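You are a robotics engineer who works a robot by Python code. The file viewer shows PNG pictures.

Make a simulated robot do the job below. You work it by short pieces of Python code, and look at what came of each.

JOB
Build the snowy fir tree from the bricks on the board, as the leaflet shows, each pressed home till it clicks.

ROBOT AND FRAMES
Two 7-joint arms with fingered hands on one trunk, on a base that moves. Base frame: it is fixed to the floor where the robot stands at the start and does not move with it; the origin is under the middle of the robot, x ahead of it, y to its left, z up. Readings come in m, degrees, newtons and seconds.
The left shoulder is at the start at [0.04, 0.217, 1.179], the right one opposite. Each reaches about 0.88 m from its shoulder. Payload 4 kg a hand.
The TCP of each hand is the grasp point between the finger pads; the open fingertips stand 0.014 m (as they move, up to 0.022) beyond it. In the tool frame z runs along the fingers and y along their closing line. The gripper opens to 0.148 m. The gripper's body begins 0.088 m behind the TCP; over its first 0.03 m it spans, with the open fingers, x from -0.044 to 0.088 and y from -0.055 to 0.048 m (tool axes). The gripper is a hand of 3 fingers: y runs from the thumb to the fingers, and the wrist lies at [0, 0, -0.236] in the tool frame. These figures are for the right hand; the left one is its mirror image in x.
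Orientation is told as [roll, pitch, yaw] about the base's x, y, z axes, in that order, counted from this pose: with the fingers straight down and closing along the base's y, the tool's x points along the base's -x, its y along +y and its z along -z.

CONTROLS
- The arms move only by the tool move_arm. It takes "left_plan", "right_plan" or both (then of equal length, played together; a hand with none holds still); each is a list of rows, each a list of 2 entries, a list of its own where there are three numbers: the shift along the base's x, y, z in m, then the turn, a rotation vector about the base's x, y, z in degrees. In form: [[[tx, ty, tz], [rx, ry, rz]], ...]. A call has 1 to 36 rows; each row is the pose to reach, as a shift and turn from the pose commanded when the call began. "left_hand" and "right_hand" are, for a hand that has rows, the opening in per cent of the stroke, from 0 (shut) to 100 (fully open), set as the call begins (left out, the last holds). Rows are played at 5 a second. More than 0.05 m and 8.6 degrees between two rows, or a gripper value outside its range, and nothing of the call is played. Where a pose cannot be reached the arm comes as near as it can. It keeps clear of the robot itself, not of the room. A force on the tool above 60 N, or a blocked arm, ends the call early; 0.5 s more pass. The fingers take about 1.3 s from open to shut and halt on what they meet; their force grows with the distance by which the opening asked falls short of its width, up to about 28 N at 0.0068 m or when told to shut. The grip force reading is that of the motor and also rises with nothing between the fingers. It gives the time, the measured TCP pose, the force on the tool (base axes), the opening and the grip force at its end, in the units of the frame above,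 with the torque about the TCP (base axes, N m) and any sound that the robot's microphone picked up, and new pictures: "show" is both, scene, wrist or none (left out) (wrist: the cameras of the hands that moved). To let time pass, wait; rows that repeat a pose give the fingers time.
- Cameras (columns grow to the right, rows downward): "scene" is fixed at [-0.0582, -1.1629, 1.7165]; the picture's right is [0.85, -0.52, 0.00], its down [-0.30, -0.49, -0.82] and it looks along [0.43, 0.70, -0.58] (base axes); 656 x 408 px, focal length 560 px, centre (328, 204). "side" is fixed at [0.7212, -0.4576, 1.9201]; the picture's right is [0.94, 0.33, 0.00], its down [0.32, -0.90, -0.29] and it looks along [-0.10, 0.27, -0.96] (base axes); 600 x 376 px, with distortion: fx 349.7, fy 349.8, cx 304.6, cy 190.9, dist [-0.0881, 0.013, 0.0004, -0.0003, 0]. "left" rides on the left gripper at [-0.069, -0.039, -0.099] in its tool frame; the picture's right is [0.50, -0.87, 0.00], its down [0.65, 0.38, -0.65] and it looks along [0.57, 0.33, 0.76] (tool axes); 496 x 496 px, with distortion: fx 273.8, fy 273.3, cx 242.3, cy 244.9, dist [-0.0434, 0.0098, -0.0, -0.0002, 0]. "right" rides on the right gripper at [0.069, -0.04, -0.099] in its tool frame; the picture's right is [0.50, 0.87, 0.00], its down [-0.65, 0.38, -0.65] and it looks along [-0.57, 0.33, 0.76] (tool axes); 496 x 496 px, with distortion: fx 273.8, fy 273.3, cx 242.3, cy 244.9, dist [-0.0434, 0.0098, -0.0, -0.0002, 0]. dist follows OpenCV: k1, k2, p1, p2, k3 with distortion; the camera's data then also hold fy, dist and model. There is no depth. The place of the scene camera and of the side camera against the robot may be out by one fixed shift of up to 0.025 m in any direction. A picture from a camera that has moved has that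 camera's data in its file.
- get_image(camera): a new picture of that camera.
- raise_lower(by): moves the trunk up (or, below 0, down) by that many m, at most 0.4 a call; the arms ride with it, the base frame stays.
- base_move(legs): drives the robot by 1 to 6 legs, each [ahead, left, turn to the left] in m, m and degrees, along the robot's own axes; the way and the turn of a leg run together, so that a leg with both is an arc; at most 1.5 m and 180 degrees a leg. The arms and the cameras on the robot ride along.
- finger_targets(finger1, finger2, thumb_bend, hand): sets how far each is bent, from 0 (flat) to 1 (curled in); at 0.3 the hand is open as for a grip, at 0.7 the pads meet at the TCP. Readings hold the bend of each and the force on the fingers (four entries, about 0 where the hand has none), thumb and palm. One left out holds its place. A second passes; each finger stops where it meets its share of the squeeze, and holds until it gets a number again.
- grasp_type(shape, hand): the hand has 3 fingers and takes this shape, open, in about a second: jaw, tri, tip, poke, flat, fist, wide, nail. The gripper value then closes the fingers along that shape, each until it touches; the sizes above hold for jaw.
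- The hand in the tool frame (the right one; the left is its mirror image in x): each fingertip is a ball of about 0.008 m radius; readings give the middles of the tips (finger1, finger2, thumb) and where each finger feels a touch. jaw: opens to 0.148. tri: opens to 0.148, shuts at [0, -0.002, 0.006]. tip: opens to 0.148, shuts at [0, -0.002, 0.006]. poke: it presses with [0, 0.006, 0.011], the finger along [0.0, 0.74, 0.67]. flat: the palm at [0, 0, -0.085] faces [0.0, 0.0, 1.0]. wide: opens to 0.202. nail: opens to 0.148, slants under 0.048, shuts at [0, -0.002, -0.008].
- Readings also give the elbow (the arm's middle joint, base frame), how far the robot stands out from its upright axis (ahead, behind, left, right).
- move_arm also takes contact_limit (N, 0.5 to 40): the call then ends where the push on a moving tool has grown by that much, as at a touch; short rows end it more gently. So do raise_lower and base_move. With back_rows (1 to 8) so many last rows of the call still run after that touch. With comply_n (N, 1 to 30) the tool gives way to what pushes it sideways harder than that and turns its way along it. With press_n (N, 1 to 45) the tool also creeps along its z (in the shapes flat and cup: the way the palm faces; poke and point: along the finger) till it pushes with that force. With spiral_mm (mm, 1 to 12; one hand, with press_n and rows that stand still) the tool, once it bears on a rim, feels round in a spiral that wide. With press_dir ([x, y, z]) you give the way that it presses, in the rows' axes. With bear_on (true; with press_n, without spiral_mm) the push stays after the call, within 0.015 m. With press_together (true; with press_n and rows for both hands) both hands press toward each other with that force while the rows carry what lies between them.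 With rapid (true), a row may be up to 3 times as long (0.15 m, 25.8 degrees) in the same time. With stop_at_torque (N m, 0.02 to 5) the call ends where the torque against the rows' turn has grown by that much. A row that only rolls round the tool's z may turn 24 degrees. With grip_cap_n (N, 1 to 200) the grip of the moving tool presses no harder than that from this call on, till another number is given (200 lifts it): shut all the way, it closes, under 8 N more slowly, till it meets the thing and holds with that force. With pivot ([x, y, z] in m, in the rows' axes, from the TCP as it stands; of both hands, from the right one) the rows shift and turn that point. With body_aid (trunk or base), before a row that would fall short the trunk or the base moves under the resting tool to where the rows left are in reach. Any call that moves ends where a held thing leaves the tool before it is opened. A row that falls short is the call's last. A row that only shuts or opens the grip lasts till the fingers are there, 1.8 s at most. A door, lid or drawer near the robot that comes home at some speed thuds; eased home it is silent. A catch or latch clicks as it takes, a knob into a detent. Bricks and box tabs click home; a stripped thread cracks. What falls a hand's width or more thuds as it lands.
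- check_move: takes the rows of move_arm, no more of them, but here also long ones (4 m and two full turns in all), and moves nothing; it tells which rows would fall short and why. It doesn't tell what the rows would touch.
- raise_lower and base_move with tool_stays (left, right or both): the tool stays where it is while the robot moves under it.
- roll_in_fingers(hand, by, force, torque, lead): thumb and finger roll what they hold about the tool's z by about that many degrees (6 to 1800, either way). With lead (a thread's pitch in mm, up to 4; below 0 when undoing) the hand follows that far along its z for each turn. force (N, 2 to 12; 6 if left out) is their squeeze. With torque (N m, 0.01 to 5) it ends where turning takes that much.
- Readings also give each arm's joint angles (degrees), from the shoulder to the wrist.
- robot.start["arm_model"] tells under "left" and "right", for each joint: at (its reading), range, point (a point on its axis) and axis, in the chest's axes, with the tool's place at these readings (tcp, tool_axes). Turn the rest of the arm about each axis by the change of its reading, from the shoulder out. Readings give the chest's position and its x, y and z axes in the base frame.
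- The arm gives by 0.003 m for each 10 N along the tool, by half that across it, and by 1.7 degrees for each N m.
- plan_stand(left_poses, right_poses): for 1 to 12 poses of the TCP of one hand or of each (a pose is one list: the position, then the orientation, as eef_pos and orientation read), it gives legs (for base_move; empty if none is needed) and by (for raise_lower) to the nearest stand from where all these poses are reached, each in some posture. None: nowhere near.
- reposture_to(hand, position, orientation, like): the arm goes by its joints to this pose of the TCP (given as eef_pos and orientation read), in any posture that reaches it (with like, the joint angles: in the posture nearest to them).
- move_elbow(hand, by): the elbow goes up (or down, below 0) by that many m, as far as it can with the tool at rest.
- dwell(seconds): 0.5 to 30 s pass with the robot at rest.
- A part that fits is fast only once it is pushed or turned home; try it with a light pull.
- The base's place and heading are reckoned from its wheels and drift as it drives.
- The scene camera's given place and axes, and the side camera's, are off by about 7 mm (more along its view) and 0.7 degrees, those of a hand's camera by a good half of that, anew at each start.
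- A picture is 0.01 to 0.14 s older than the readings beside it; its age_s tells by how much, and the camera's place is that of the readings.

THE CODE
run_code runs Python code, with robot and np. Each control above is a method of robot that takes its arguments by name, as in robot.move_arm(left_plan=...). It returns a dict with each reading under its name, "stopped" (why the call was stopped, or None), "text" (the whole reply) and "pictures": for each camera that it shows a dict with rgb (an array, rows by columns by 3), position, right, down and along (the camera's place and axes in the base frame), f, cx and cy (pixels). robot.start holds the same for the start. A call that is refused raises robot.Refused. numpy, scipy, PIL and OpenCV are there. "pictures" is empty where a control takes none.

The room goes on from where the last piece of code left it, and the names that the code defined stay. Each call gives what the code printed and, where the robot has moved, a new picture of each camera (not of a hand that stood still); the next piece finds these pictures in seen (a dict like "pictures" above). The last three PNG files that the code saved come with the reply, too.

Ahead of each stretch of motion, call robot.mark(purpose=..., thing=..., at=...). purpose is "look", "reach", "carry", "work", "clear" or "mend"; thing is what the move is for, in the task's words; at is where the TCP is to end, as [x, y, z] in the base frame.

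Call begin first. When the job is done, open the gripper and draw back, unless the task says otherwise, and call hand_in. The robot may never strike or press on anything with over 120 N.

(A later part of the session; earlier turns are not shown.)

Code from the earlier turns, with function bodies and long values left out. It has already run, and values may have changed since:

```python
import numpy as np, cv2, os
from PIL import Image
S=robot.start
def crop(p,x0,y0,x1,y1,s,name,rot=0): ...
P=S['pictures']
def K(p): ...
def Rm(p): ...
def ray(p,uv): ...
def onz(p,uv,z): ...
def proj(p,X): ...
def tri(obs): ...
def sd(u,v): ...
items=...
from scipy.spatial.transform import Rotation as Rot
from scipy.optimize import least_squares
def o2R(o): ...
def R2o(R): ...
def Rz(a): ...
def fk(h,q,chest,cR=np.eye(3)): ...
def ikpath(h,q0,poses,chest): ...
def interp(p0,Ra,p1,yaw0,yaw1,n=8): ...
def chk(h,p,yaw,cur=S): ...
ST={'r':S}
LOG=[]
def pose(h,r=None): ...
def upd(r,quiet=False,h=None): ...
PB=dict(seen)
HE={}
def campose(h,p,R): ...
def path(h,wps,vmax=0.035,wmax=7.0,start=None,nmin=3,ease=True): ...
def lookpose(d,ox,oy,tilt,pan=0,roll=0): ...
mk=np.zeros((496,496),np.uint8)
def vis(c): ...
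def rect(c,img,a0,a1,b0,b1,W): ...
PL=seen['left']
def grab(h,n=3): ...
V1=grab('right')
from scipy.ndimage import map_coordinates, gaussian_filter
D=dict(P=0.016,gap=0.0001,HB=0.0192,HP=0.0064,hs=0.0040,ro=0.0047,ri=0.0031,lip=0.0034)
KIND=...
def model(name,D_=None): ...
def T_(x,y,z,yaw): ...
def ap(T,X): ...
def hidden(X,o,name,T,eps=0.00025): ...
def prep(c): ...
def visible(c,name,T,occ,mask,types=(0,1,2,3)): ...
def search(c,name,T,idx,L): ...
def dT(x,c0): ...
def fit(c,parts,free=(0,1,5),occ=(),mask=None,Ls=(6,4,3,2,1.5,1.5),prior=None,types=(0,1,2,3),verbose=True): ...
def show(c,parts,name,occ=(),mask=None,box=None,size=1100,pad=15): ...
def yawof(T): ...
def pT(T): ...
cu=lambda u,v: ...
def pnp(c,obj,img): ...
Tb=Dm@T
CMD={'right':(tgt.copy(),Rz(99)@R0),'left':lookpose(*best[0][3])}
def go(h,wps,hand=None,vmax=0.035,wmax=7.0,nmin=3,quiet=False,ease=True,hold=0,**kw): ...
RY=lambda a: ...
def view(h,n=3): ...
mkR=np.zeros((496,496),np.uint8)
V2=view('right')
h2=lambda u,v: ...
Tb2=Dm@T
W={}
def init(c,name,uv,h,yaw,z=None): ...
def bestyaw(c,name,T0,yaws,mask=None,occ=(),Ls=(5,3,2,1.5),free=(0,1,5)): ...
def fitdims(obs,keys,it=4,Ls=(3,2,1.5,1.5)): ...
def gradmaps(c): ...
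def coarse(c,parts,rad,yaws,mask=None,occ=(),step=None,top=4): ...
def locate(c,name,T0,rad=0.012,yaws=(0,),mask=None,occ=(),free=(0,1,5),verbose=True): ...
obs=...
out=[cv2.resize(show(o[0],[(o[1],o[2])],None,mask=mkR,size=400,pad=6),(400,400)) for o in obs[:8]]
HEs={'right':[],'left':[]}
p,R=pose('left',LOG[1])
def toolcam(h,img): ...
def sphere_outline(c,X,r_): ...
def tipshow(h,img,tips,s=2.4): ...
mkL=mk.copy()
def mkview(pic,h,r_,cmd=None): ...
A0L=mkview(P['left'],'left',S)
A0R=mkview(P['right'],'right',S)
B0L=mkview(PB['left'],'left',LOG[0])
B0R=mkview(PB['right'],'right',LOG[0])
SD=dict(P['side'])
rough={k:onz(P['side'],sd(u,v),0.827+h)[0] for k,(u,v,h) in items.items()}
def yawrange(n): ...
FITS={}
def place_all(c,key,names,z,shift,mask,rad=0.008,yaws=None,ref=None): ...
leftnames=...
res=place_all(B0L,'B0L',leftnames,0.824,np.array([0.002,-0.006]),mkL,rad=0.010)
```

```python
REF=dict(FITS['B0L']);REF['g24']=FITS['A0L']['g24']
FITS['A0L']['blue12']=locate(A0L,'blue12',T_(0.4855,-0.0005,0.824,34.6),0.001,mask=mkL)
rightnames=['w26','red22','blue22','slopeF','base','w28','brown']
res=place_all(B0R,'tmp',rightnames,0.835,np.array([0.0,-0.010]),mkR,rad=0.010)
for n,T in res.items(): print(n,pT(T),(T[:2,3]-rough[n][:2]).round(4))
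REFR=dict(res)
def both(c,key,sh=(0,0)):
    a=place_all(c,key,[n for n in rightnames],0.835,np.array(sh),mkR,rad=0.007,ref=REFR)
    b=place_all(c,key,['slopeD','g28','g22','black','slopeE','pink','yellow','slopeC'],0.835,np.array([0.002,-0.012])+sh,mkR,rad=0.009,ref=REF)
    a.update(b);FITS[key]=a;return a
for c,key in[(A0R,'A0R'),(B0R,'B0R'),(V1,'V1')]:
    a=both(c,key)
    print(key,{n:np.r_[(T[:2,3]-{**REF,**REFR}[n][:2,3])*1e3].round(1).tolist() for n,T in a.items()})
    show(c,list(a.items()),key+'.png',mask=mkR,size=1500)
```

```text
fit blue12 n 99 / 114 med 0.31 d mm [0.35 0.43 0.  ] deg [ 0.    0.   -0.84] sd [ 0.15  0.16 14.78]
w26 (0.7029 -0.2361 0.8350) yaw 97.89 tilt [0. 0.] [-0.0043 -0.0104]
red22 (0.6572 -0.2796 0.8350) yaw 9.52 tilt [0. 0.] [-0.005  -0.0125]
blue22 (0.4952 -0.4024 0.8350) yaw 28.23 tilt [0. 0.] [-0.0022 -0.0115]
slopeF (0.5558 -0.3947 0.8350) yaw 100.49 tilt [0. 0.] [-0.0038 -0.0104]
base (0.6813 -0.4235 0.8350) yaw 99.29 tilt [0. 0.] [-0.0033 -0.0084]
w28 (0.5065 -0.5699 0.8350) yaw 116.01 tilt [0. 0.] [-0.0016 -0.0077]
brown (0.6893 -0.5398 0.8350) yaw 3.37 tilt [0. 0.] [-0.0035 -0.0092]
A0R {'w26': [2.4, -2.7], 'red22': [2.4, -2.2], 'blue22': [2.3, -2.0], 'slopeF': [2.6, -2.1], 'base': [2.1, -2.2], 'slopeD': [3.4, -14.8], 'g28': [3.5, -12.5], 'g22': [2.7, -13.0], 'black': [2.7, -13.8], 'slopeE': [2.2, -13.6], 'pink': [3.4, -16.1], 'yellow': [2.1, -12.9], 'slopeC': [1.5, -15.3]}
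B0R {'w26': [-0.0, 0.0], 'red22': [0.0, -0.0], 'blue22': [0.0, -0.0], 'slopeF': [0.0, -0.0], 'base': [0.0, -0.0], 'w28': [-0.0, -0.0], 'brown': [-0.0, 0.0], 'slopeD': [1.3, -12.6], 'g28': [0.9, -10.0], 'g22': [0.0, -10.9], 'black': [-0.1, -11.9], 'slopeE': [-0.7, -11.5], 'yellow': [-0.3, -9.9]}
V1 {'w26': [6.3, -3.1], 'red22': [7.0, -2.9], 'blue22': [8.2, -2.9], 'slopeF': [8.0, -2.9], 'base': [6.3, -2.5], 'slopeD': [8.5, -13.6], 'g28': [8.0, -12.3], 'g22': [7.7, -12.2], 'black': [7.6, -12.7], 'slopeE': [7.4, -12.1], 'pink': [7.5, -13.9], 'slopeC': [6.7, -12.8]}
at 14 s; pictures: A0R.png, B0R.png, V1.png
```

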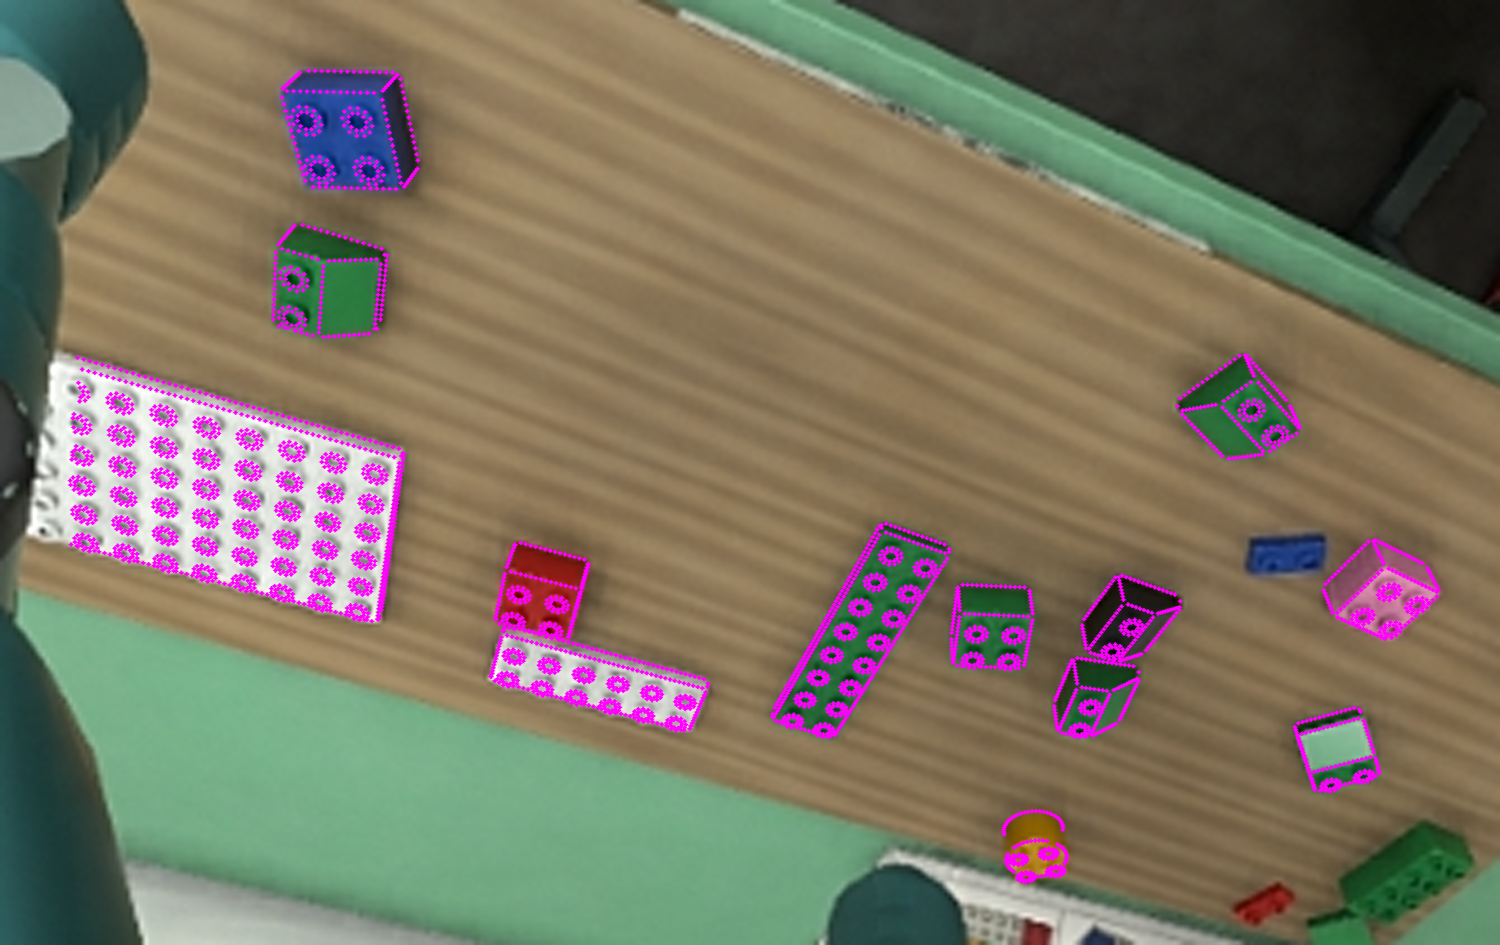

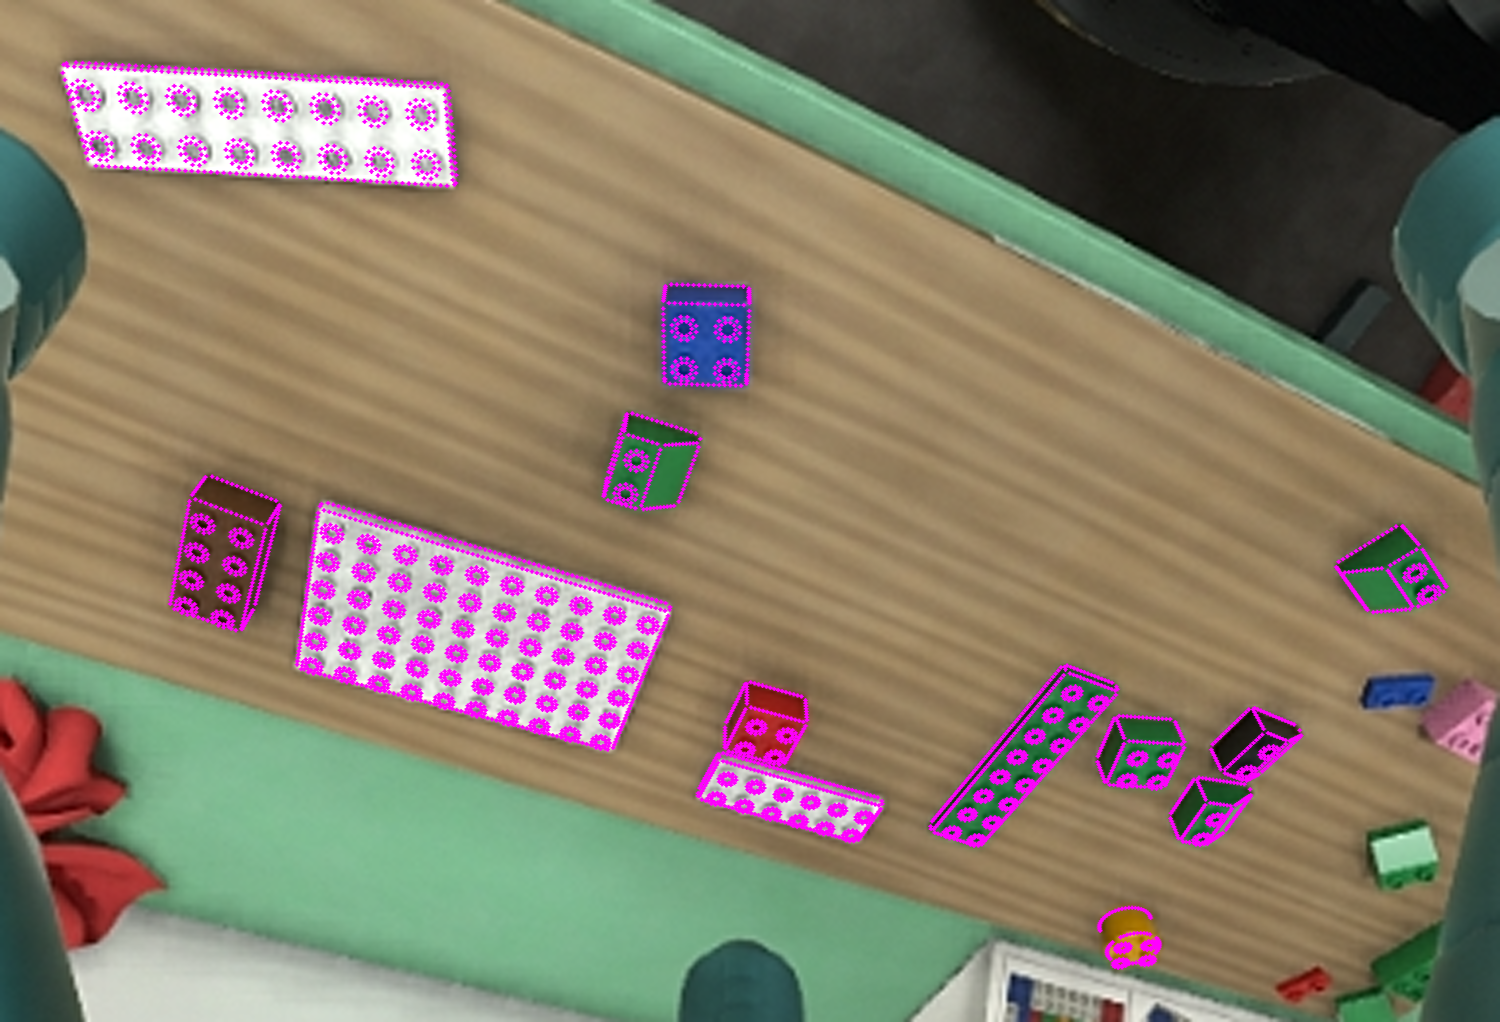

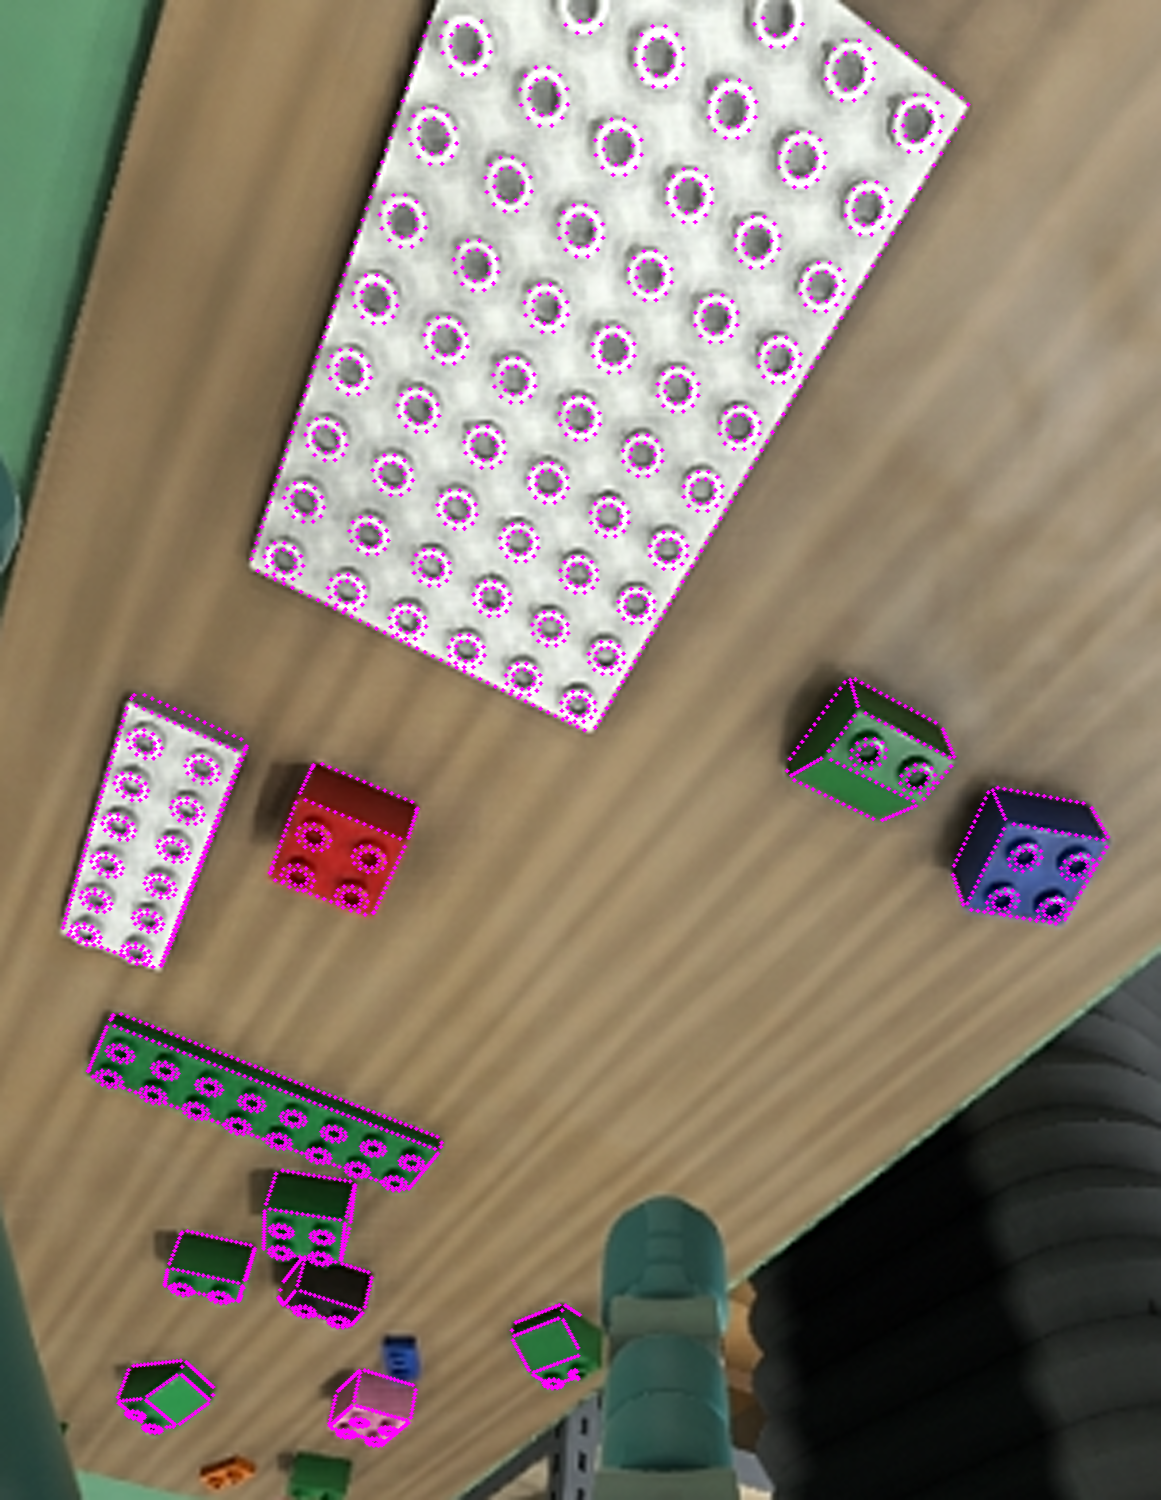

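```python
from scipy.sparse import lil_matrix
def H4(p,R):
    T=np.eye(4);T[:3,:3]=R;T[:3,3]=p;return T
def camT(c): return H4(c['position'],Rm(c).T)
def X6(x): return H4(x[:3],Rot.from_rotvec(x[3:]).as_matrix())
def L6(T): return np.r_[T[:3,3],Rot.from_matrix(T[:3,:3]).as_rotvec()]
def orth(T):
    T=T.copy();T[:3,:3]=Rot.from_matrix(T[:3,:3]).as_matrix();return T
HE0={h:orth(H4(HE[h][0],HE[h][1].T)) for h in HE}
def compress(c,M,Tref,neff=40):
    """edge matches -> gaussian on the pose of frame Tref in the camera"""
    X=np.vstack([ap(np.linalg.inv(Tref)@T,model(n)['pts'][i]) for n,T,i,*_ in M]);q,nr,w=[np.concatenate([m[k] for m in M]) for k in(3,4,5)]
    f=lambda x:((proj(c,ap(Tref@X6(x),X))-q)*nr).sum(1)
    e=f(np.zeros(6));w=w/np.sqrt(1+(e/0.5)**2);J=np.array([(f(np.eye(6)[k]*1e-5)-e)/1e-5 for k in range(6)]).T
    s=np.sqrt(min(1,neff/np.sum(w**2)))/0.35
    Q,Rr=np.linalg.qr(J*w[:,None]*s);return dict(Tc=np.linalg.inv(orth(camT(c)))@Tref,A=Rr,b=Q.T@(e*w*s))
OBS=[];BV=[]
def addview(c):
    if not any(c is v for v in BV):
        if 'T0' not in c: c['T0']=orth(camT(c))@np.linalg.inv(HE0[c['hand']])
        BV.append(c)
    return [i for i,v in enumerate(BV) if v is c][0]
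def addobs(c,pid,n,T,mask,occ=(),free=(0,1,2,5),neff=40):
    Dm,M=fit(c,[(n,T)],mask=mask,occ=occ,free=free,Ls=(1.5,1.5),verbose=False,prior=[.02,.02,.003,.02,.02,.5])
    o=compress(c,M,Dm@T,neff);o.update(v=addview(c),pid=pid);OBS.append(o)
    if pid not in PW: PW[pid]=np.array([T[0,3],T[1,3],np.radians(yawof(T))])
PW={}
FITS['V2']={n:T for (c,n,T,*_) in obs[4:8]}
for n,T in FITS['V2'].items(): FITS['V2'][n]=T_(*T[:3,3],yawof(FITS['V1'][n]))
for c,key in[(B0L,'B0L'),(A0L,'A0L'),(B0R,'B0R'),(A0R,'A0R'),(V1,'V1'),(V2,'V2')]:
    for n,T in FITS[key].items():
        if key=='V1' and n in('black','slopeD','slopeE'): continue
        addobs(c,n+'0' if n=='base' else n,n,T,mkL if key.endswith('L') else mkR,occ=list(FITS[key].items()))
addobs(V2,'base','base',Tb2,mkR)
u3=lambda u,v:np.array([(u+.5)/3-.5,(v+200+.5)/3-.5])
FF={'right':[u3(82,205),u3(1373,205),u3(728,730)],'left':[u3(1256,293),u3(138,295),u3(712,740)]}
CAL=dict(HE={h:HE0[h].copy() for h in HE0},z=0.83,tilt=np.zeros(2));ZOBS=[]
def boardz(x,y): return CAL['z']+CAL['tilt']@np.array([x-.58,y+.2])
def BA(verbose=True):
    pids=list(PW);nv=len(BV);o0=12+3+3+5;o1=o0+6*nv
    x0=np.zeros(o1+3*len(pids));x0[12]=CAL['z']-0.83;x0[18:23]=[0.085,-0.02,0.009,0.08,0.012]
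    x0[:6]=L6(np.linalg.inv(HE0['left'])@CAL['HE']['left']);x0[6:12]=L6(np.linalg.inv(HE0['right'])@CAL['HE']['right'])
    for i,v in enumerate(BV): x0[o0+6*i:o0+6*i+6]=v.get('dx',np.zeros(6))
    for i,p in enumerate(pids): x0[o1+3*i:o1+3*i+3]=PW[p]
    def unpack(x):
        he={'left':HE0['left']@X6(x[:6]),'right':HE0['right']@X6(x[6:12])};E=T_(x[15],x[16],0,np.degrees(x[17]))
        Tv=[(E if v.get('early') else np.eye(4))@v['T0']@X6(x[o0+6*i:o0+6*i+6]) for i,v in enumerate(BV)]
        Rt=H4([0,0,0],Rot.from_rotvec([x[14],-x[13],0]).as_matrix());Tp={}
        for i,p in enumerate(pids):
            a,b,y=x[o1+3*i:o1+3*i+3];T=Rt@T_(0,0,0,np.degrees(y));T[:3,3]=a,b,0.83+x[12]+x[13]*(a-.58)+x[14]*(b+.2);Tp[p]=T
        return he,Tv,Tp
    def f(x):
        he,Tv,Tp=unpack(x);Ci=[np.linalg.inv(T@he[v['hand']]) for T,v in zip(Tv,BV)]
        Ds=np.array([np.linalg.inv(o['Tc'])@Ci[o['v']]@Tp[o['pid']] for o in OBS]);dl=np.c_[Ds[:,:3,3],Rot.from_matrix(Ds[:,:3,:3]).as_rotvec()]
        E=[o['A']@d+o['b'] for o,d in zip(OBS,dl)]
        E.append(x[:12]/np.tile([.004,.004,.008,.008,.008,.008],2));E.append(x[13:18]/[.002,.002,.004,.004,.005])
        E.append(x[o0:o1]/np.tile([.0006]*3+[.002]*3,nv))
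        for h,sg in(('right',1),('left',-1)):
            r1,z1,w1,r2,z2=x[18:23];pts=[[w1,-r1,z1],[r1*.866+w1*.5,r1*.5-w1*.866,z1],[-r2*.866,r2*.5,z2]];pts=np.array(pts)*[sg,1,1]
            c=dict(P[h]);c['position']=he[h][:3,3];c['right'],c['down'],c['along']=he[h][:3,:3].T
            E.append(((proj(c,pts)-np.array(FF[h]))/1.0).ravel())
        E.append((x[18:23]-[0.085,-0.02,0.009,0.08,0.012])/0.02)
        E.append([(0.83+x[12]+x[13]*(a-.58)+x[14]*(b+.2)-z)/s for a,b,z,s in ZOBS])
        return np.concatenate(E)
    r_=least_squares(f,x0,loss='soft_l1',f_scale=2,x_scale=1e-3,max_nfev=12);x=r_.x
    he,Tv,Tp=unpack(x);CAL.update(HE=he,z=0.83+x[12],tilt=x[13:15].copy())
    for i,p in enumerate(pids): PW[p]=x[o1+3*i:o1+3*i+3].copy();W[p]=Tp[p]
    for i,v in enumerate(BV): v['dx']=x[o0+6*i:o0+6*i+6].copy();v['Tba']=Tv[i]
    sdv=np.sqrt(np.diag(np.linalg.inv(r_.jac.T@r_.jac)))
    if verbose:
        for k,h in enumerate(('left','right')): print(h,he[h][:3,3],'d',(x[6*k:6*k+3]*1e3).round(1),np.degrees(x[6*k+3:6*k+6]).round(2),'sd',(sdv[6*k:6*k+3]*1e3).round(1),np.degrees(sdv[6*k+3:6*k+6]).round(2))
        print('board',CAL['z'],sdv[12],np.degrees(CAL['tilt']),'early',x[15:18],'finger',x[18:23],'rms',np.sqrt(np.mean(r_.fun[:6*len(OBS)]**2)))
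        for v in BV[-8:]: print(v['hand'],(v['dx'][:3]*1e3).round(1),np.degrees(v['dx'][3:]).round(2),'| vs eef',((v['Tba'][:3,3]-v['tcp'])*1e3).round(1),'| vs cmd',None if v.get('cmd') is None else ((v['Tba'][:3,3]-v['cmd'][0])*1e3).round(1))
import time;t0=time.time();BA();print(time.time()-t0)
for n in PW: print(n,pT(W[n]))
```

```text
left [-0.0685 -0.0394 -0.1013] d [-0.2  1.5 -2.6] [-0.02 -0.02 -0.02] sd [1.4 2.6 3.3] [0.17 0.23 0.22]
right [ 0.0675 -0.0371 -0.0979] d [1.7 0.  1.1] [0.03 0.11 0.05] sd [1.4 2.5 3.1] [0.1  0.19 0.21]
board 0.8286512674743935 0.0038365004072153865 [ 0.0445 -0.1061] early [-0.0026  0.0023  0.0005] finger [ 0.0838 -0.0193  0.009   0.08    0.012 ] rms 6.394372405709692
left [ 0.3 -0.4 -0.7] [-0.    0.   -0.01] | vs eef [ 1.4 -0.6  1.6] | vs cmd None
left [-0.2  0.8 -1.9] [-0.03 -0.    0.01] | vs eef [-3.6  4.5  1.2] | vs cmd None
right [ 1.3 -1.7 -0. ] [ 0.    0.04 -0.01] | vs eef [-2.8 -0.3  0. ] | vs cmd None
right [ 2.6  1.3 -0.5] [-0.05  0.05 -0.03] | vs eef [-5.   3.2 -0.1] | vs cmd None
right [-2.9  1.7 -0. ] [-0.02 -0.03  0.01] | vs eef [-1.8  3.3 -0.7] | vs cmd [-1.8  2.7 -0.6]
right [-0.5  0.4  2. ] [-0.01  0.02  0.01] | vs eef [-0.3  1.3 -0.6] | vs cmd [ 0.4  0.8 -2.3]
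3.4327778816223145
red12a (0.4365 0.2251 0.8278) yaw 69.20 tilt [-0.04  0.11]
orange (0.4958 0.1904 0.8279) yaw 161.83 tilt [-0.04  0.11]
slopeA (0.4538 0.1548 0.8279) yaw 107.13 tilt [-0.04  0.11]
slopeB (0.6878 0.2262 0.8279) yaw -123.18 tilt [-0.04  0.11]
red12b (0.6887 0.1685 0.8281) yaw 74.91 tilt [-0.04  0.11]
slopeC (0.5643 0.1042 0.8281) yaw -128.28 tilt [-0.04  0.11]
pink (0.4751 0.0471 0.8281) yaw 3.50 tilt [-0.04  0.11]
blue12 (0.4838 0.0023 0.8282) yaw 34.66 tilt [-0.04  0.11]
slopeD (0.4371 -0.0668 0.8283) yaw -15.38 tilt [-0.04  0.11]
black (0.5452 -0.0355 0.8283) yaw 94.93 tilt [-0.04  0.11]
slopeE (0.5930 -0.0210 0.8283) yaw 107.98 tilt [-0.04  0.11]
yellow (0.6993 0.0158 0.8283) yaw 43.51 tilt [-0.04  0.11]
g22 (0.5783 -0.0906 0.8284) yaw 25.11 tilt [-0.04  0.11]
g28 (0.6190 -0.1367 0.8286) yaw 5.30 tilt [-0.04  0.11]
g24 (0.6216 0.2076 0.8279) yaw 177.56 tilt [-0.04  0.11]
w26 (0.7053 -0.2345 0.8288) yaw 97.89 tilt [-0.04  0.11]
red22 (0.6591 -0.2774 0.8289) yaw 9.59 tilt [-0.04  0.11]
blue22 (0.4943 -0.4025 0.8290) yaw 28.25 tilt [-0.04  0.11]
slopeF (0.5565 -0.3950 0.8290) yaw 100.49 tilt [-0.04  0.11]
base0 (0.6827 -0.4234 0.8291) yaw 99.29 tilt [-0.04  0.11]
w28 (0.5061 -0.5701 0.8293) yaw 116.01 tilt [-0.04  0.11]
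brown (0.6897 -0.5395 0.8294) yaw 3.37 tilt [-0.04  0.11]
base (0.7111 -0.3880 0.8291) yaw -80.70 tilt [-0.04  0.11]
at 14 s; pictures: none, as the robot has not moved
```

```python
import inspect,types as _ty
_ls=least_squares
def gn(f,x0,it=6,c=2.0):
    x=x0.copy();J=None
    for k in range(it):
        e=f(x)
        if k<3: J=np.array([(f(x+d)-e)/1e-6 for d in np.eye(len(x))*1e-6]).T
        dx=np.zeros(len(x));w=np.ones(len(e))
        for j in range(1 if k==0 else 5):
            if k>0: w=1/np.sqrt(1+((e+J@dx)/c)**2)
            Jw=J*w[:,None];dx=-np.linalg.solve(Jw.T@Jw,Jw.T@(e*w))
        x=x+dx
    return _ty.SimpleNamespace(x=x,fun=f(x),jac=Jw)
def least_squares(f,x0,**kw):
    if kw.get('max_nfev')==12: return gn(f,x0)
    return _ls(f,x0,**kw)
BA()
for n in PW: print(n,pT(W[n]))
```

```text
left [-0.0719 -0.0447 -0.1025] d [ 2.7 -1.9 -7.1] [0.34 0.33 0.08] sd [0.5 2.5 3.1] [0.13 0.13 0.11]
right [ 0.0616 -0.0362 -0.0955] d [-0.5  2.7  6.5] [0.3  0.06 0.2 ] sd [0.3 2.5 3. ] [0.07 0.09 0.09]
board 0.8302349745601432 0.003885704380812391 [ 0.0804 -0.081 ] early [-0.0014  0.0025 -0.0008] finger [ 0.0805 -0.0091  0.0036  0.0795  0.0143] rms 0.8147026236382366
left [ 0.2  0.  -0. ] [-0.   -0.02  0.02] | vs eef [ 1.5 -0.1  1. ] | vs cmd None
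left [-0.3  0.1 -0.2] [ 0.01  0.01 -0.06] | vs eef [-2.2  3.3 -0.6] | vs cmd None
right [-0.3 -0.3  0.2] [-0.01  0.    0.06] | vs eef [-1.2  1.1 -0.3] | vs cmd None
right [ 0.3 -0.1 -0.5] [ 0.02 -0.01  0.02] | vs eef [-1.8  1.6 -0. ] | vs cmd None
right [-0.4  0.  -0.1] [-0.09 -0.02  0.05] | vs eef [ 0.3  1.  -0.7] | vs cmd [ 0.3  0.4 -0.6]
right [0.1 0.  0.6] [ 0.08  0.06 -0.06] | vs eef [0.2 0.8 0.7] | vs cmd [ 0.9  0.3 -1. ]
red12a (0.4423 0.2129 0.8295) yaw 68.73 tilt [-0.08  0.08]
orange (0.5012 0.1788 0.8296) yaw 161.97 tilt [-0.08  0.08]
slopeA (0.4595 0.1436 0.8296) yaw 105.96 tilt [-0.08  0.08]
slopeB (0.6914 0.2151 0.8298) yaw -123.89 tilt [-0.08  0.08]
red12b (0.6924 0.1577 0.8299) yaw 75.22 tilt [-0.08  0.08]
slopeC (0.5690 0.0942 0.8298) yaw -128.07 tilt [-0.08  0.08]
pink (0.4806 0.0372 0.8298) yaw 3.44 tilt [-0.08  0.08]
blue12 (0.4893 -0.0075 0.8298) yaw 34.19 tilt [-0.08  0.08]
slopeD (0.4425 -0.0760 0.8299) yaw -15.53 tilt [-0.08  0.08]
black (0.5503 -0.0449 0.8300) yaw 94.96 tilt [-0.08  0.08]
slopeE (0.5977 -0.0296 0.8300) yaw 108.17 tilt [-0.08  0.08]
yellow (0.7031 0.0070 0.8301) yaw 43.71 tilt [-0.08  0.08]
g22 (0.5829 -0.0987 0.8301) yaw 25.11 tilt [-0.08  0.08]
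g28 (0.6234 -0.1445 0.8302) yaw 5.33 tilt [-0.08  0.08]
g24 (0.6263 0.1996 0.8297) yaw 177.74 tilt [-0.08  0.08]
w26 (0.7061 -0.2353 0.8305) yaw 97.87 tilt [-0.08  0.08]
red22 (0.6609 -0.2782 0.8305) yaw 10.14 tilt [-0.08  0.08]
blue22 (0.4990 -0.4003 0.8304) yaw 27.60 tilt [-0.08  0.08]
slopeF (0.5598 -0.3929 0.8305) yaw 100.09 tilt [-0.08  0.08]
base0 (0.6839 -0.4219 0.8307) yaw 99.10 tilt [-0.08  0.08]
w28 (0.5096 -0.5678 0.8307) yaw 115.78 tilt [-0.08  0.08]
brown (0.6916 -0.5380 0.8309) yaw 3.21 tilt [-0.08  0.08]
base (0.7094 -0.3850 0.8307) yaw -80.73 tilt [-0.08  0.08]
at 14 s; pictures: none, as the robot has not moved
```

```python
def cal(c,T=None):
    """the picture with the calibrated camera pose"""
    d={k:v for k,v in c.items()};h=c['hand']
    if 'T0' not in c: c['T0']=d['T0']=orth(camT(c))@np.linalg.inv(HE0[h])
    Tt=T if T is not None else c.get('Tba',c['T0']);Tc=Tt@CAL['HE'][h];d['Tt']=Tt
    d['position']=Tc[:3,3];d['right'],d['down'],d['along']=Tc[:3,:3].T;return d
def view(h,n=2):
    c=grab(h,n);c['cmd']=CMD[h];return cal(c)
def down(h,dz,step=0.001,**kw):
    n=int(np.ceil(abs(dz)/step));rows=[[[0,0,-dz*(i+1)/n],[0,0,0]] for i in range(n)]
    r=upd(robot.move_arm(**{h+'_plan':rows},**kw),h=h)
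    CMD[h]=((pose(h)[0] if r['stopped'] else CMD[h][0]-[0,0,dz]),CMD[h][1]);return r
a=np.radians(9.27);g=np.array([0.7094-0.021*np.cos(a),-0.3850-0.021*np.sin(a),0.857])
robot.mark(purpose='reach',thing='the white 6x10 base plate',at=[g[0],g[1],0.845])
go('right',[(g+[-0.002,-0.004,0.02],RY(99.27)),(g,RY(99.27))],vmax=0.02,quiet=True)
V3=view('right')
T=locate(V3,'base',W['base'],0.004,mask=mkR,free=(0,1,2,5));print(pT(T));print('in tool',pT(np.linalg.inv(V3['Tt'])@T))
show(V3,[('base',T)],'a.png',mask=mkR);
```

```text
fit base n 540 / 1416 med 0.71 d mm [-0.6  -0.11  0.23] deg [0.   0.   0.11] sd [0.03 0.06 0.08 0.71]
(0.7125 -0.3814 0.8309) yaw -80.62 tilt [-0.08  0.08]
in tool (-0.0038 -0.0223 0.0267) yaw -0.02 tilt [-0.07 -0.1 ]
at 16 s; pictures: scene, right, side, a.png
```

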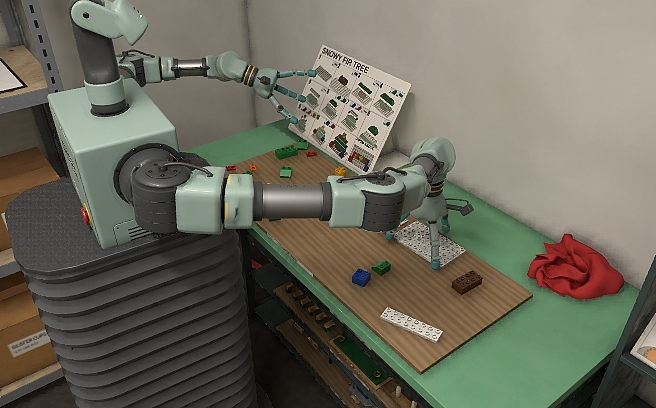

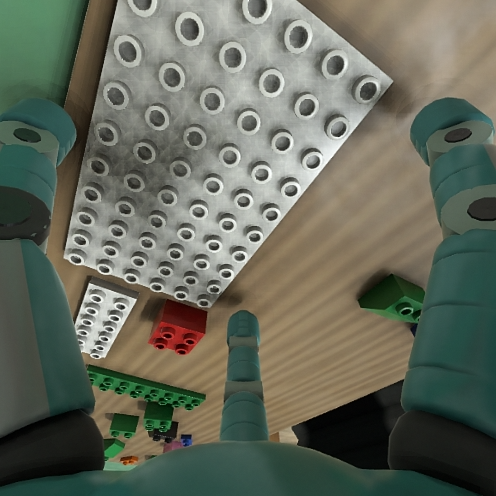

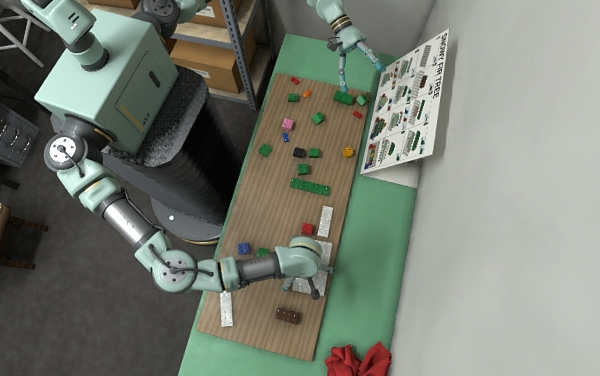

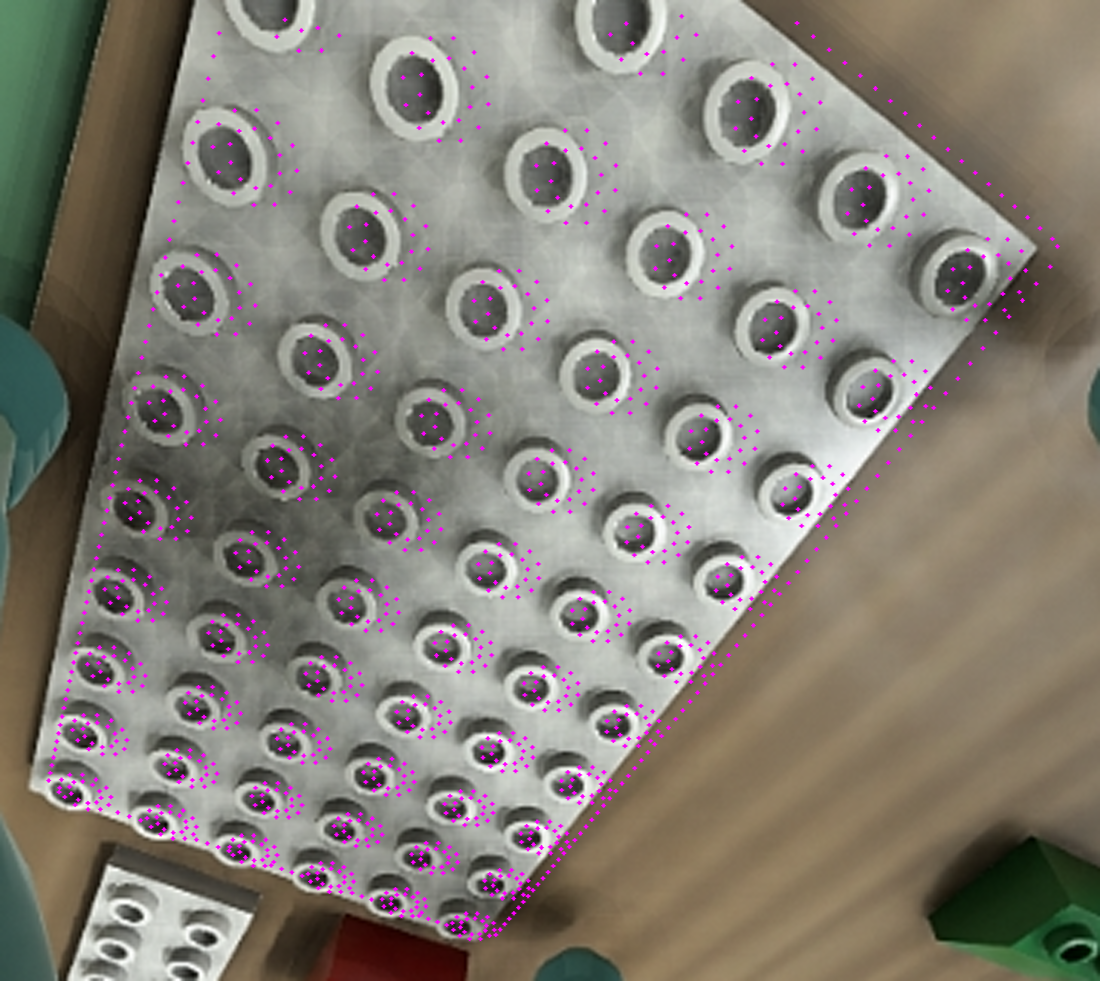

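```python
V3=view('right')
T=locate(V3,'base',T,0.006,yaws=(-1,0,1),mask=mkR,free=(0,1,2,5));print(pT(T));print('in tool',pT(np.linalg.inv(V3['Tt'])@T))
for n in['red22','w26']: print(pT(locate(V3,n,W[n],0.004,mask=mkR,occ=[('base',T)])),pT(W[n]))
show(V3,[('base',T)],'a.png',mask=mkR);print(V3['Tt'][:3,3],V3['tcp'],CMD['right'][0])
Tb3=T
```

```text
fit base n 1392 / 1417 med 0.20 d mm [ 0.3  -0.39  0.21] deg [0.   0.   0.03] sd [0.01 0.02 0.03 0.24]
(0.7151 -0.3794 0.8311) yaw -80.58 tilt [-0.08  0.08]
in tool (-0.0053 -0.0252 0.0265) yaw -0.06 tilt [-0.07 -0.1 ]
fit red22 n 163 / 186 med 0.17 d mm [-0.31  0.35  0.  ] deg [ 0.    0.   -0.02] sd [0.06 0.09 4.93]
(0.6618 -0.2777 0.8305) yaw 10.12 tilt [-0.08  0.08] (0.6609 -0.2782 0.8305) yaw 10.14 tilt [-0.08  0.08]
fit w26 n 312 / 315 med 0.23 d mm [-0.64  0.18  0.  ] deg [0.   0.   0.17] sd [0.05 0.07 1.58]
(0.7073 -0.2345 0.8305) yaw 98.04 tilt [-0.08  0.08] (0.7061 -0.2353 0.8305) yaw 97.87 tilt [-0.08  0.08]
[ 0.691  -0.3888  0.8576] [ 0.6895 -0.3889  0.8564] [ 0.6887 -0.3884  0.857 ]
at 16 s; pictures: a.png
```

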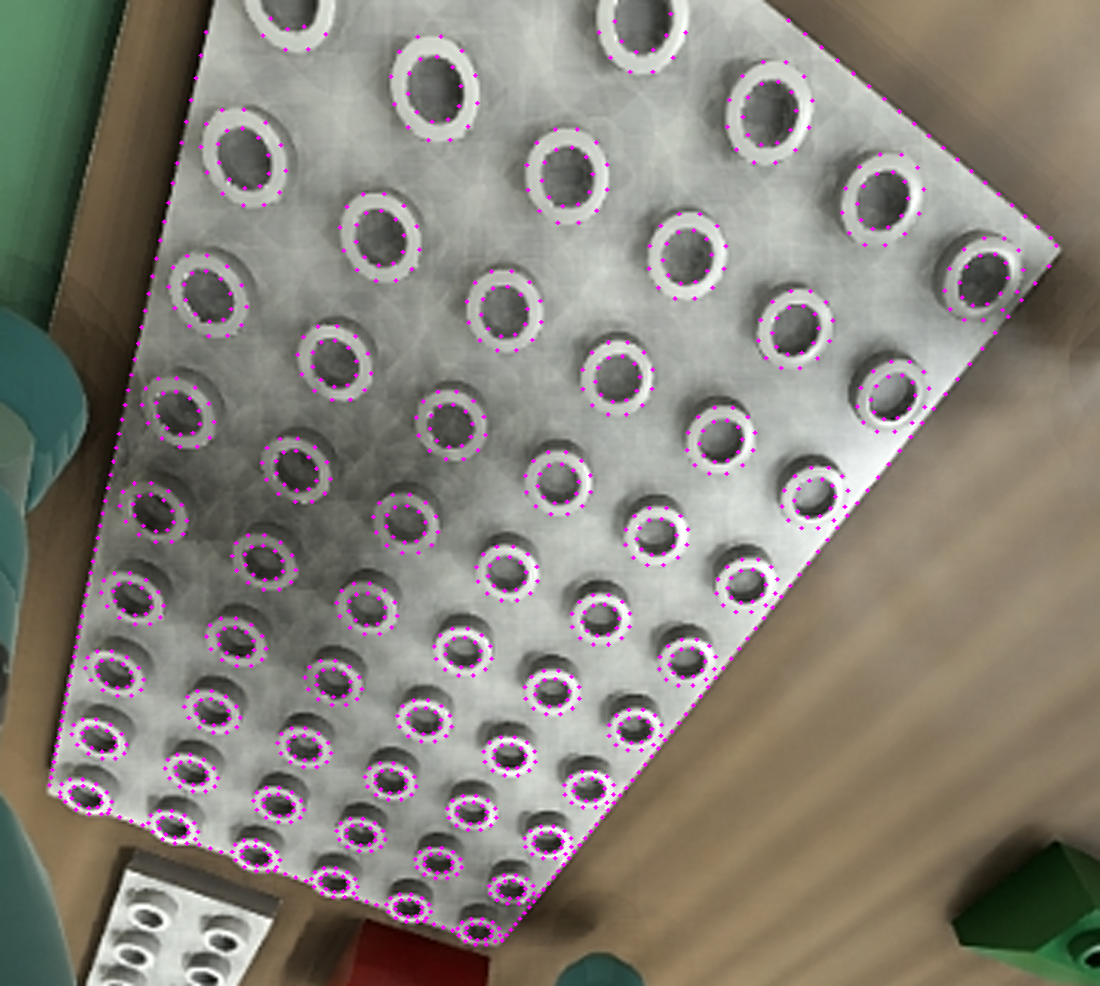

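```python
print(onz(V3,[(83,0),(65,97)],0.8307))
addobs(V3,'base2','base',Tb3,mkR)
for n in['red22','w26']: addobs(V3,n,n,locate(V3,n,W[n],0.004,mask=mkR,occ=[('base',Tb3)],verbose=False),mkR,occ=[('base',Tb3)])
sh=CMD['right'][1]@np.array([-0.0053,-0.0042,0])
rows=[[list(sh*0.5+[0,0,-0.001]),[0,0,0]],[list(sh+[0,0,-0.004]),[0,0,0]],[list(sh+[0,0,-0.007]),[0,0,0]]]+[[list(sh+[0,0,-0.007-0.0008*i]),[0,0,0]] for i in range(1,19)]
r=upd(robot.move_arm(right_plan=rows,contact_limit=2.5),h='right')
CMD['right']=(np.r_[(CMD['right'][0]+sh)[:2],pose('right')[0][2]],CMD['right'][1])
V4=view('right')
T=locate(V4,'base',Tb3,0.004,mask=mkR,free=range(6));print(pT(T));print('in tool',pT(np.linalg.inv(V4['Tt'])@T))
show(V4,[('base',T)],'a.png',mask=mkR);Tb4=T
```

```text
[[ 0.7816 -0.4137  0.8307]
 [ 0.7768 -0.3788  0.8307]]
time: 20.2
right_eef_pos: [0.6938, -0.3818, 0.8441]
right_orientation: [-0.3, 0.1, 99.3]
right_force: [0.2, -2.0, 29.7]
right_ft_torque: [0.08, 0.05, -0.08]
right_width: 0.1477
right_grip_force: 0.1
right_bend: [0.29, 0.29, 0.29]
right_finger forces: [0.1, 0.1, 0.0, 0.0, 0.0, 0.0]
right_fingertips: [[0.0722, 0.0411, 0.0055], [-0.0714, 0.0425, 0.0052], [0.0, -0.0825, 0.0061]]
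right_joint angles: [82.1, 27.3, -93.6, 59.7, -121.5, 95.6, -5.3]
right joints allow a turn about the tool's z of: [190.0, -170.0]
fit base n 1366 / 1387 med 0.17 d mm [ 0.13  0.04 -0.38] deg [ 0.11  0.08 -0.07] sd [0.01 0.01 0.02 0.41 0.63 0.23]
(0.7148 -0.3778 0.8307) yaw -80.65 tilt [ 0.   -0.03]
in tool (0.0001 -0.0206 0.0138) yaw -0.22 tilt [ 0.03 -0.4 ]
at 20 s; pictures: scene, right, side, a.png
```

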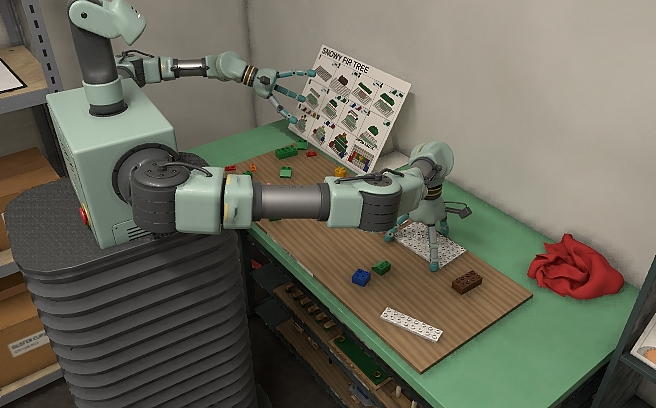

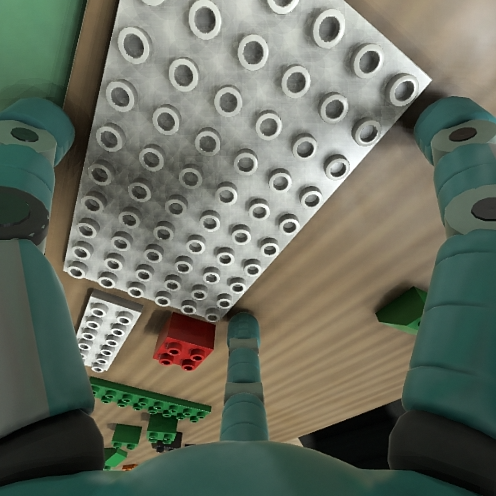

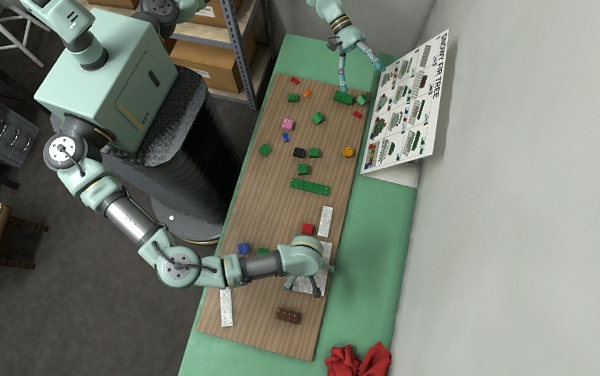

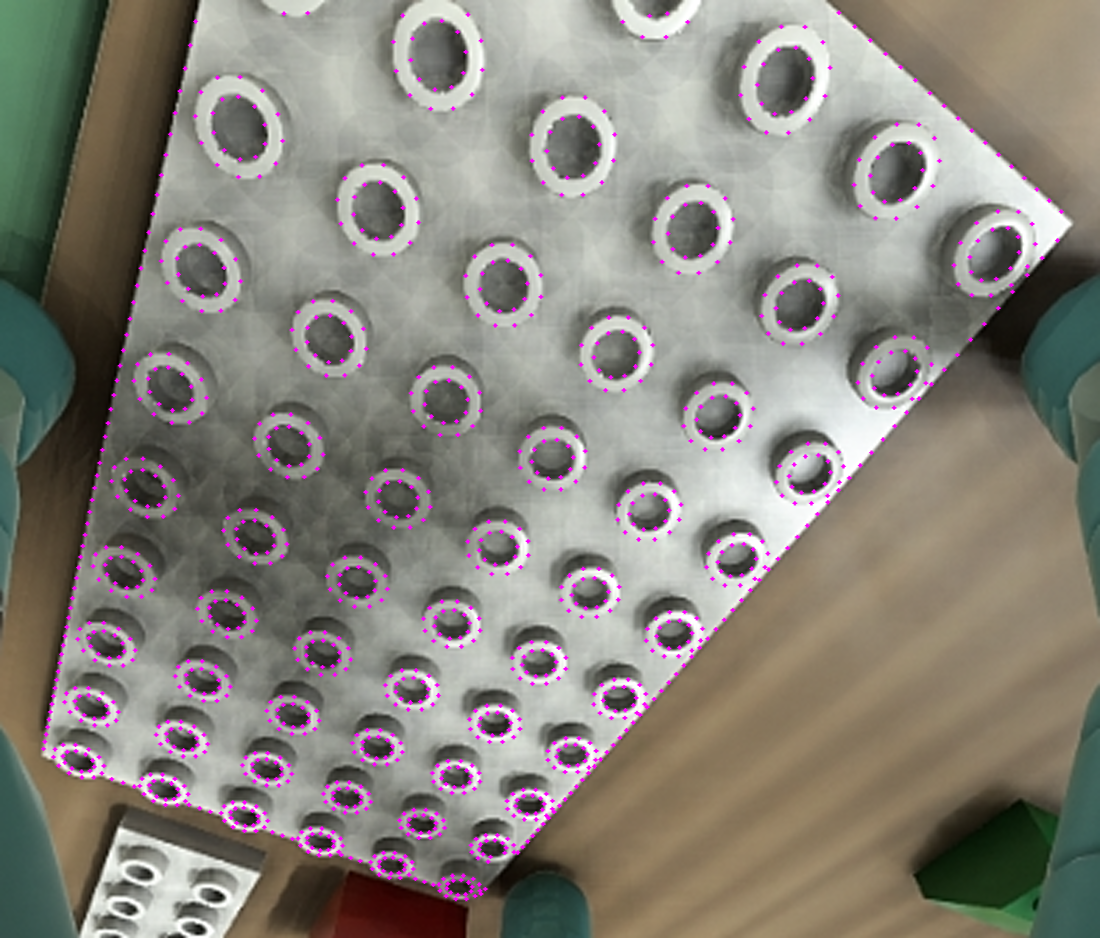

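```python
print(r['stopped'],[k for k in r if not k.startswith(('left_','right_'))])
CMD['right']=(np.r_[CMD['right'][0][:2],0.857-0.007-0.0008*18],CMD['right'][1])
g=CMD['right'][0].copy();g[2]=0.8495
robot.mark(purpose='reach',thing='the white 6x10 base plate',at=list(g))
go('right',[(g,CMD['right'][1])],nmin=2)
r=go('right',[(g,CMD['right'][1])],hand=82,nmin=2,grip_cap_n=15)
V5=view('right')
T=locate(V5,'base',Tb4,0.004,mask=mkR,free=range(6));print(pT(T));print('in tool',pT(np.linalg.inv(V5['Tt'])@T))
```

```text
None ['stopped', 'text', 'time', "right joints allow a turn about the tool's z of", 'trunk travel left (down, up)', 'robot x, y, heading', 'stands out', 'chest position', 'chest axes', 'pictures']
time: 21.3
right_eef_pos: [0.692, -0.3837, 0.8498]
right_orientation: [-0.1, 0.2, 99.5]
right_force: [0.4, 0.6, -0.2]
right_ft_torque: [0.05, -0.01, -0.01]
right_width: 0.1478
right_grip_force: 0.1
right_bend: [0.3, 0.3, 0.3]
right_finger forces: [0.1, 0.0, 0.0, 0.0, 0.1, 0.0]
right_fingertips: [[0.0713, 0.0411, 0.0057], [-0.0707, 0.0405, 0.0061], [0.0, -0.0825, 0.0061]]
right_joint angles: [82.9, 27.8, -93.9, 61.2, -121.6, 96.4, -4.9]
right joints allow a turn about the tool's z of: [190.0, -170.0]
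time: 23.1
right_eef_pos: [0.6919, -0.3821, 0.8506]
right_orientation: [-0.4, 0.3, 99.2]
right_force: [0.1, -1.9, 4.2]
right_mean force: [-0.07, -0.7, 2.48]
right_ft_torque: [0.04, -0.29, -0.17]
right_width: 0.1198
right_grip_force: 0.0
right_bend: [0.38, 0.38, 0.38]
right_finger forces: [0.0, 0.0, 0.1, 0.0, 0.0, 0.1]
right_fingertips: [[0.0593, 0.0346, 0.006], [-0.0593, 0.0339, 0.006], [-0.0007, -0.0684, 0.0061]]
right_joint angles: [82.9, 28.0, -93.8, 61.5, -121.7, 96.2, -4.5]
right joints allow a turn about the tool's z of: [190.0, -170.0]
fit base n 1363 / 1398 med 0.17 d mm [-0.   -0.16  0.39] deg [-0.09  0.    0.09] sd [0.01 0.01 0.03 0.45 0.7  0.24]
(0.7129 -0.3791 0.8311) yaw -80.56 tilt [0.01 0.05]
in tool (-0.0003 -0.0201 0.0199) yaw -0.20 tilt [ 0.16 -0.47]
at 23 s; pictures: scene, right, side
```

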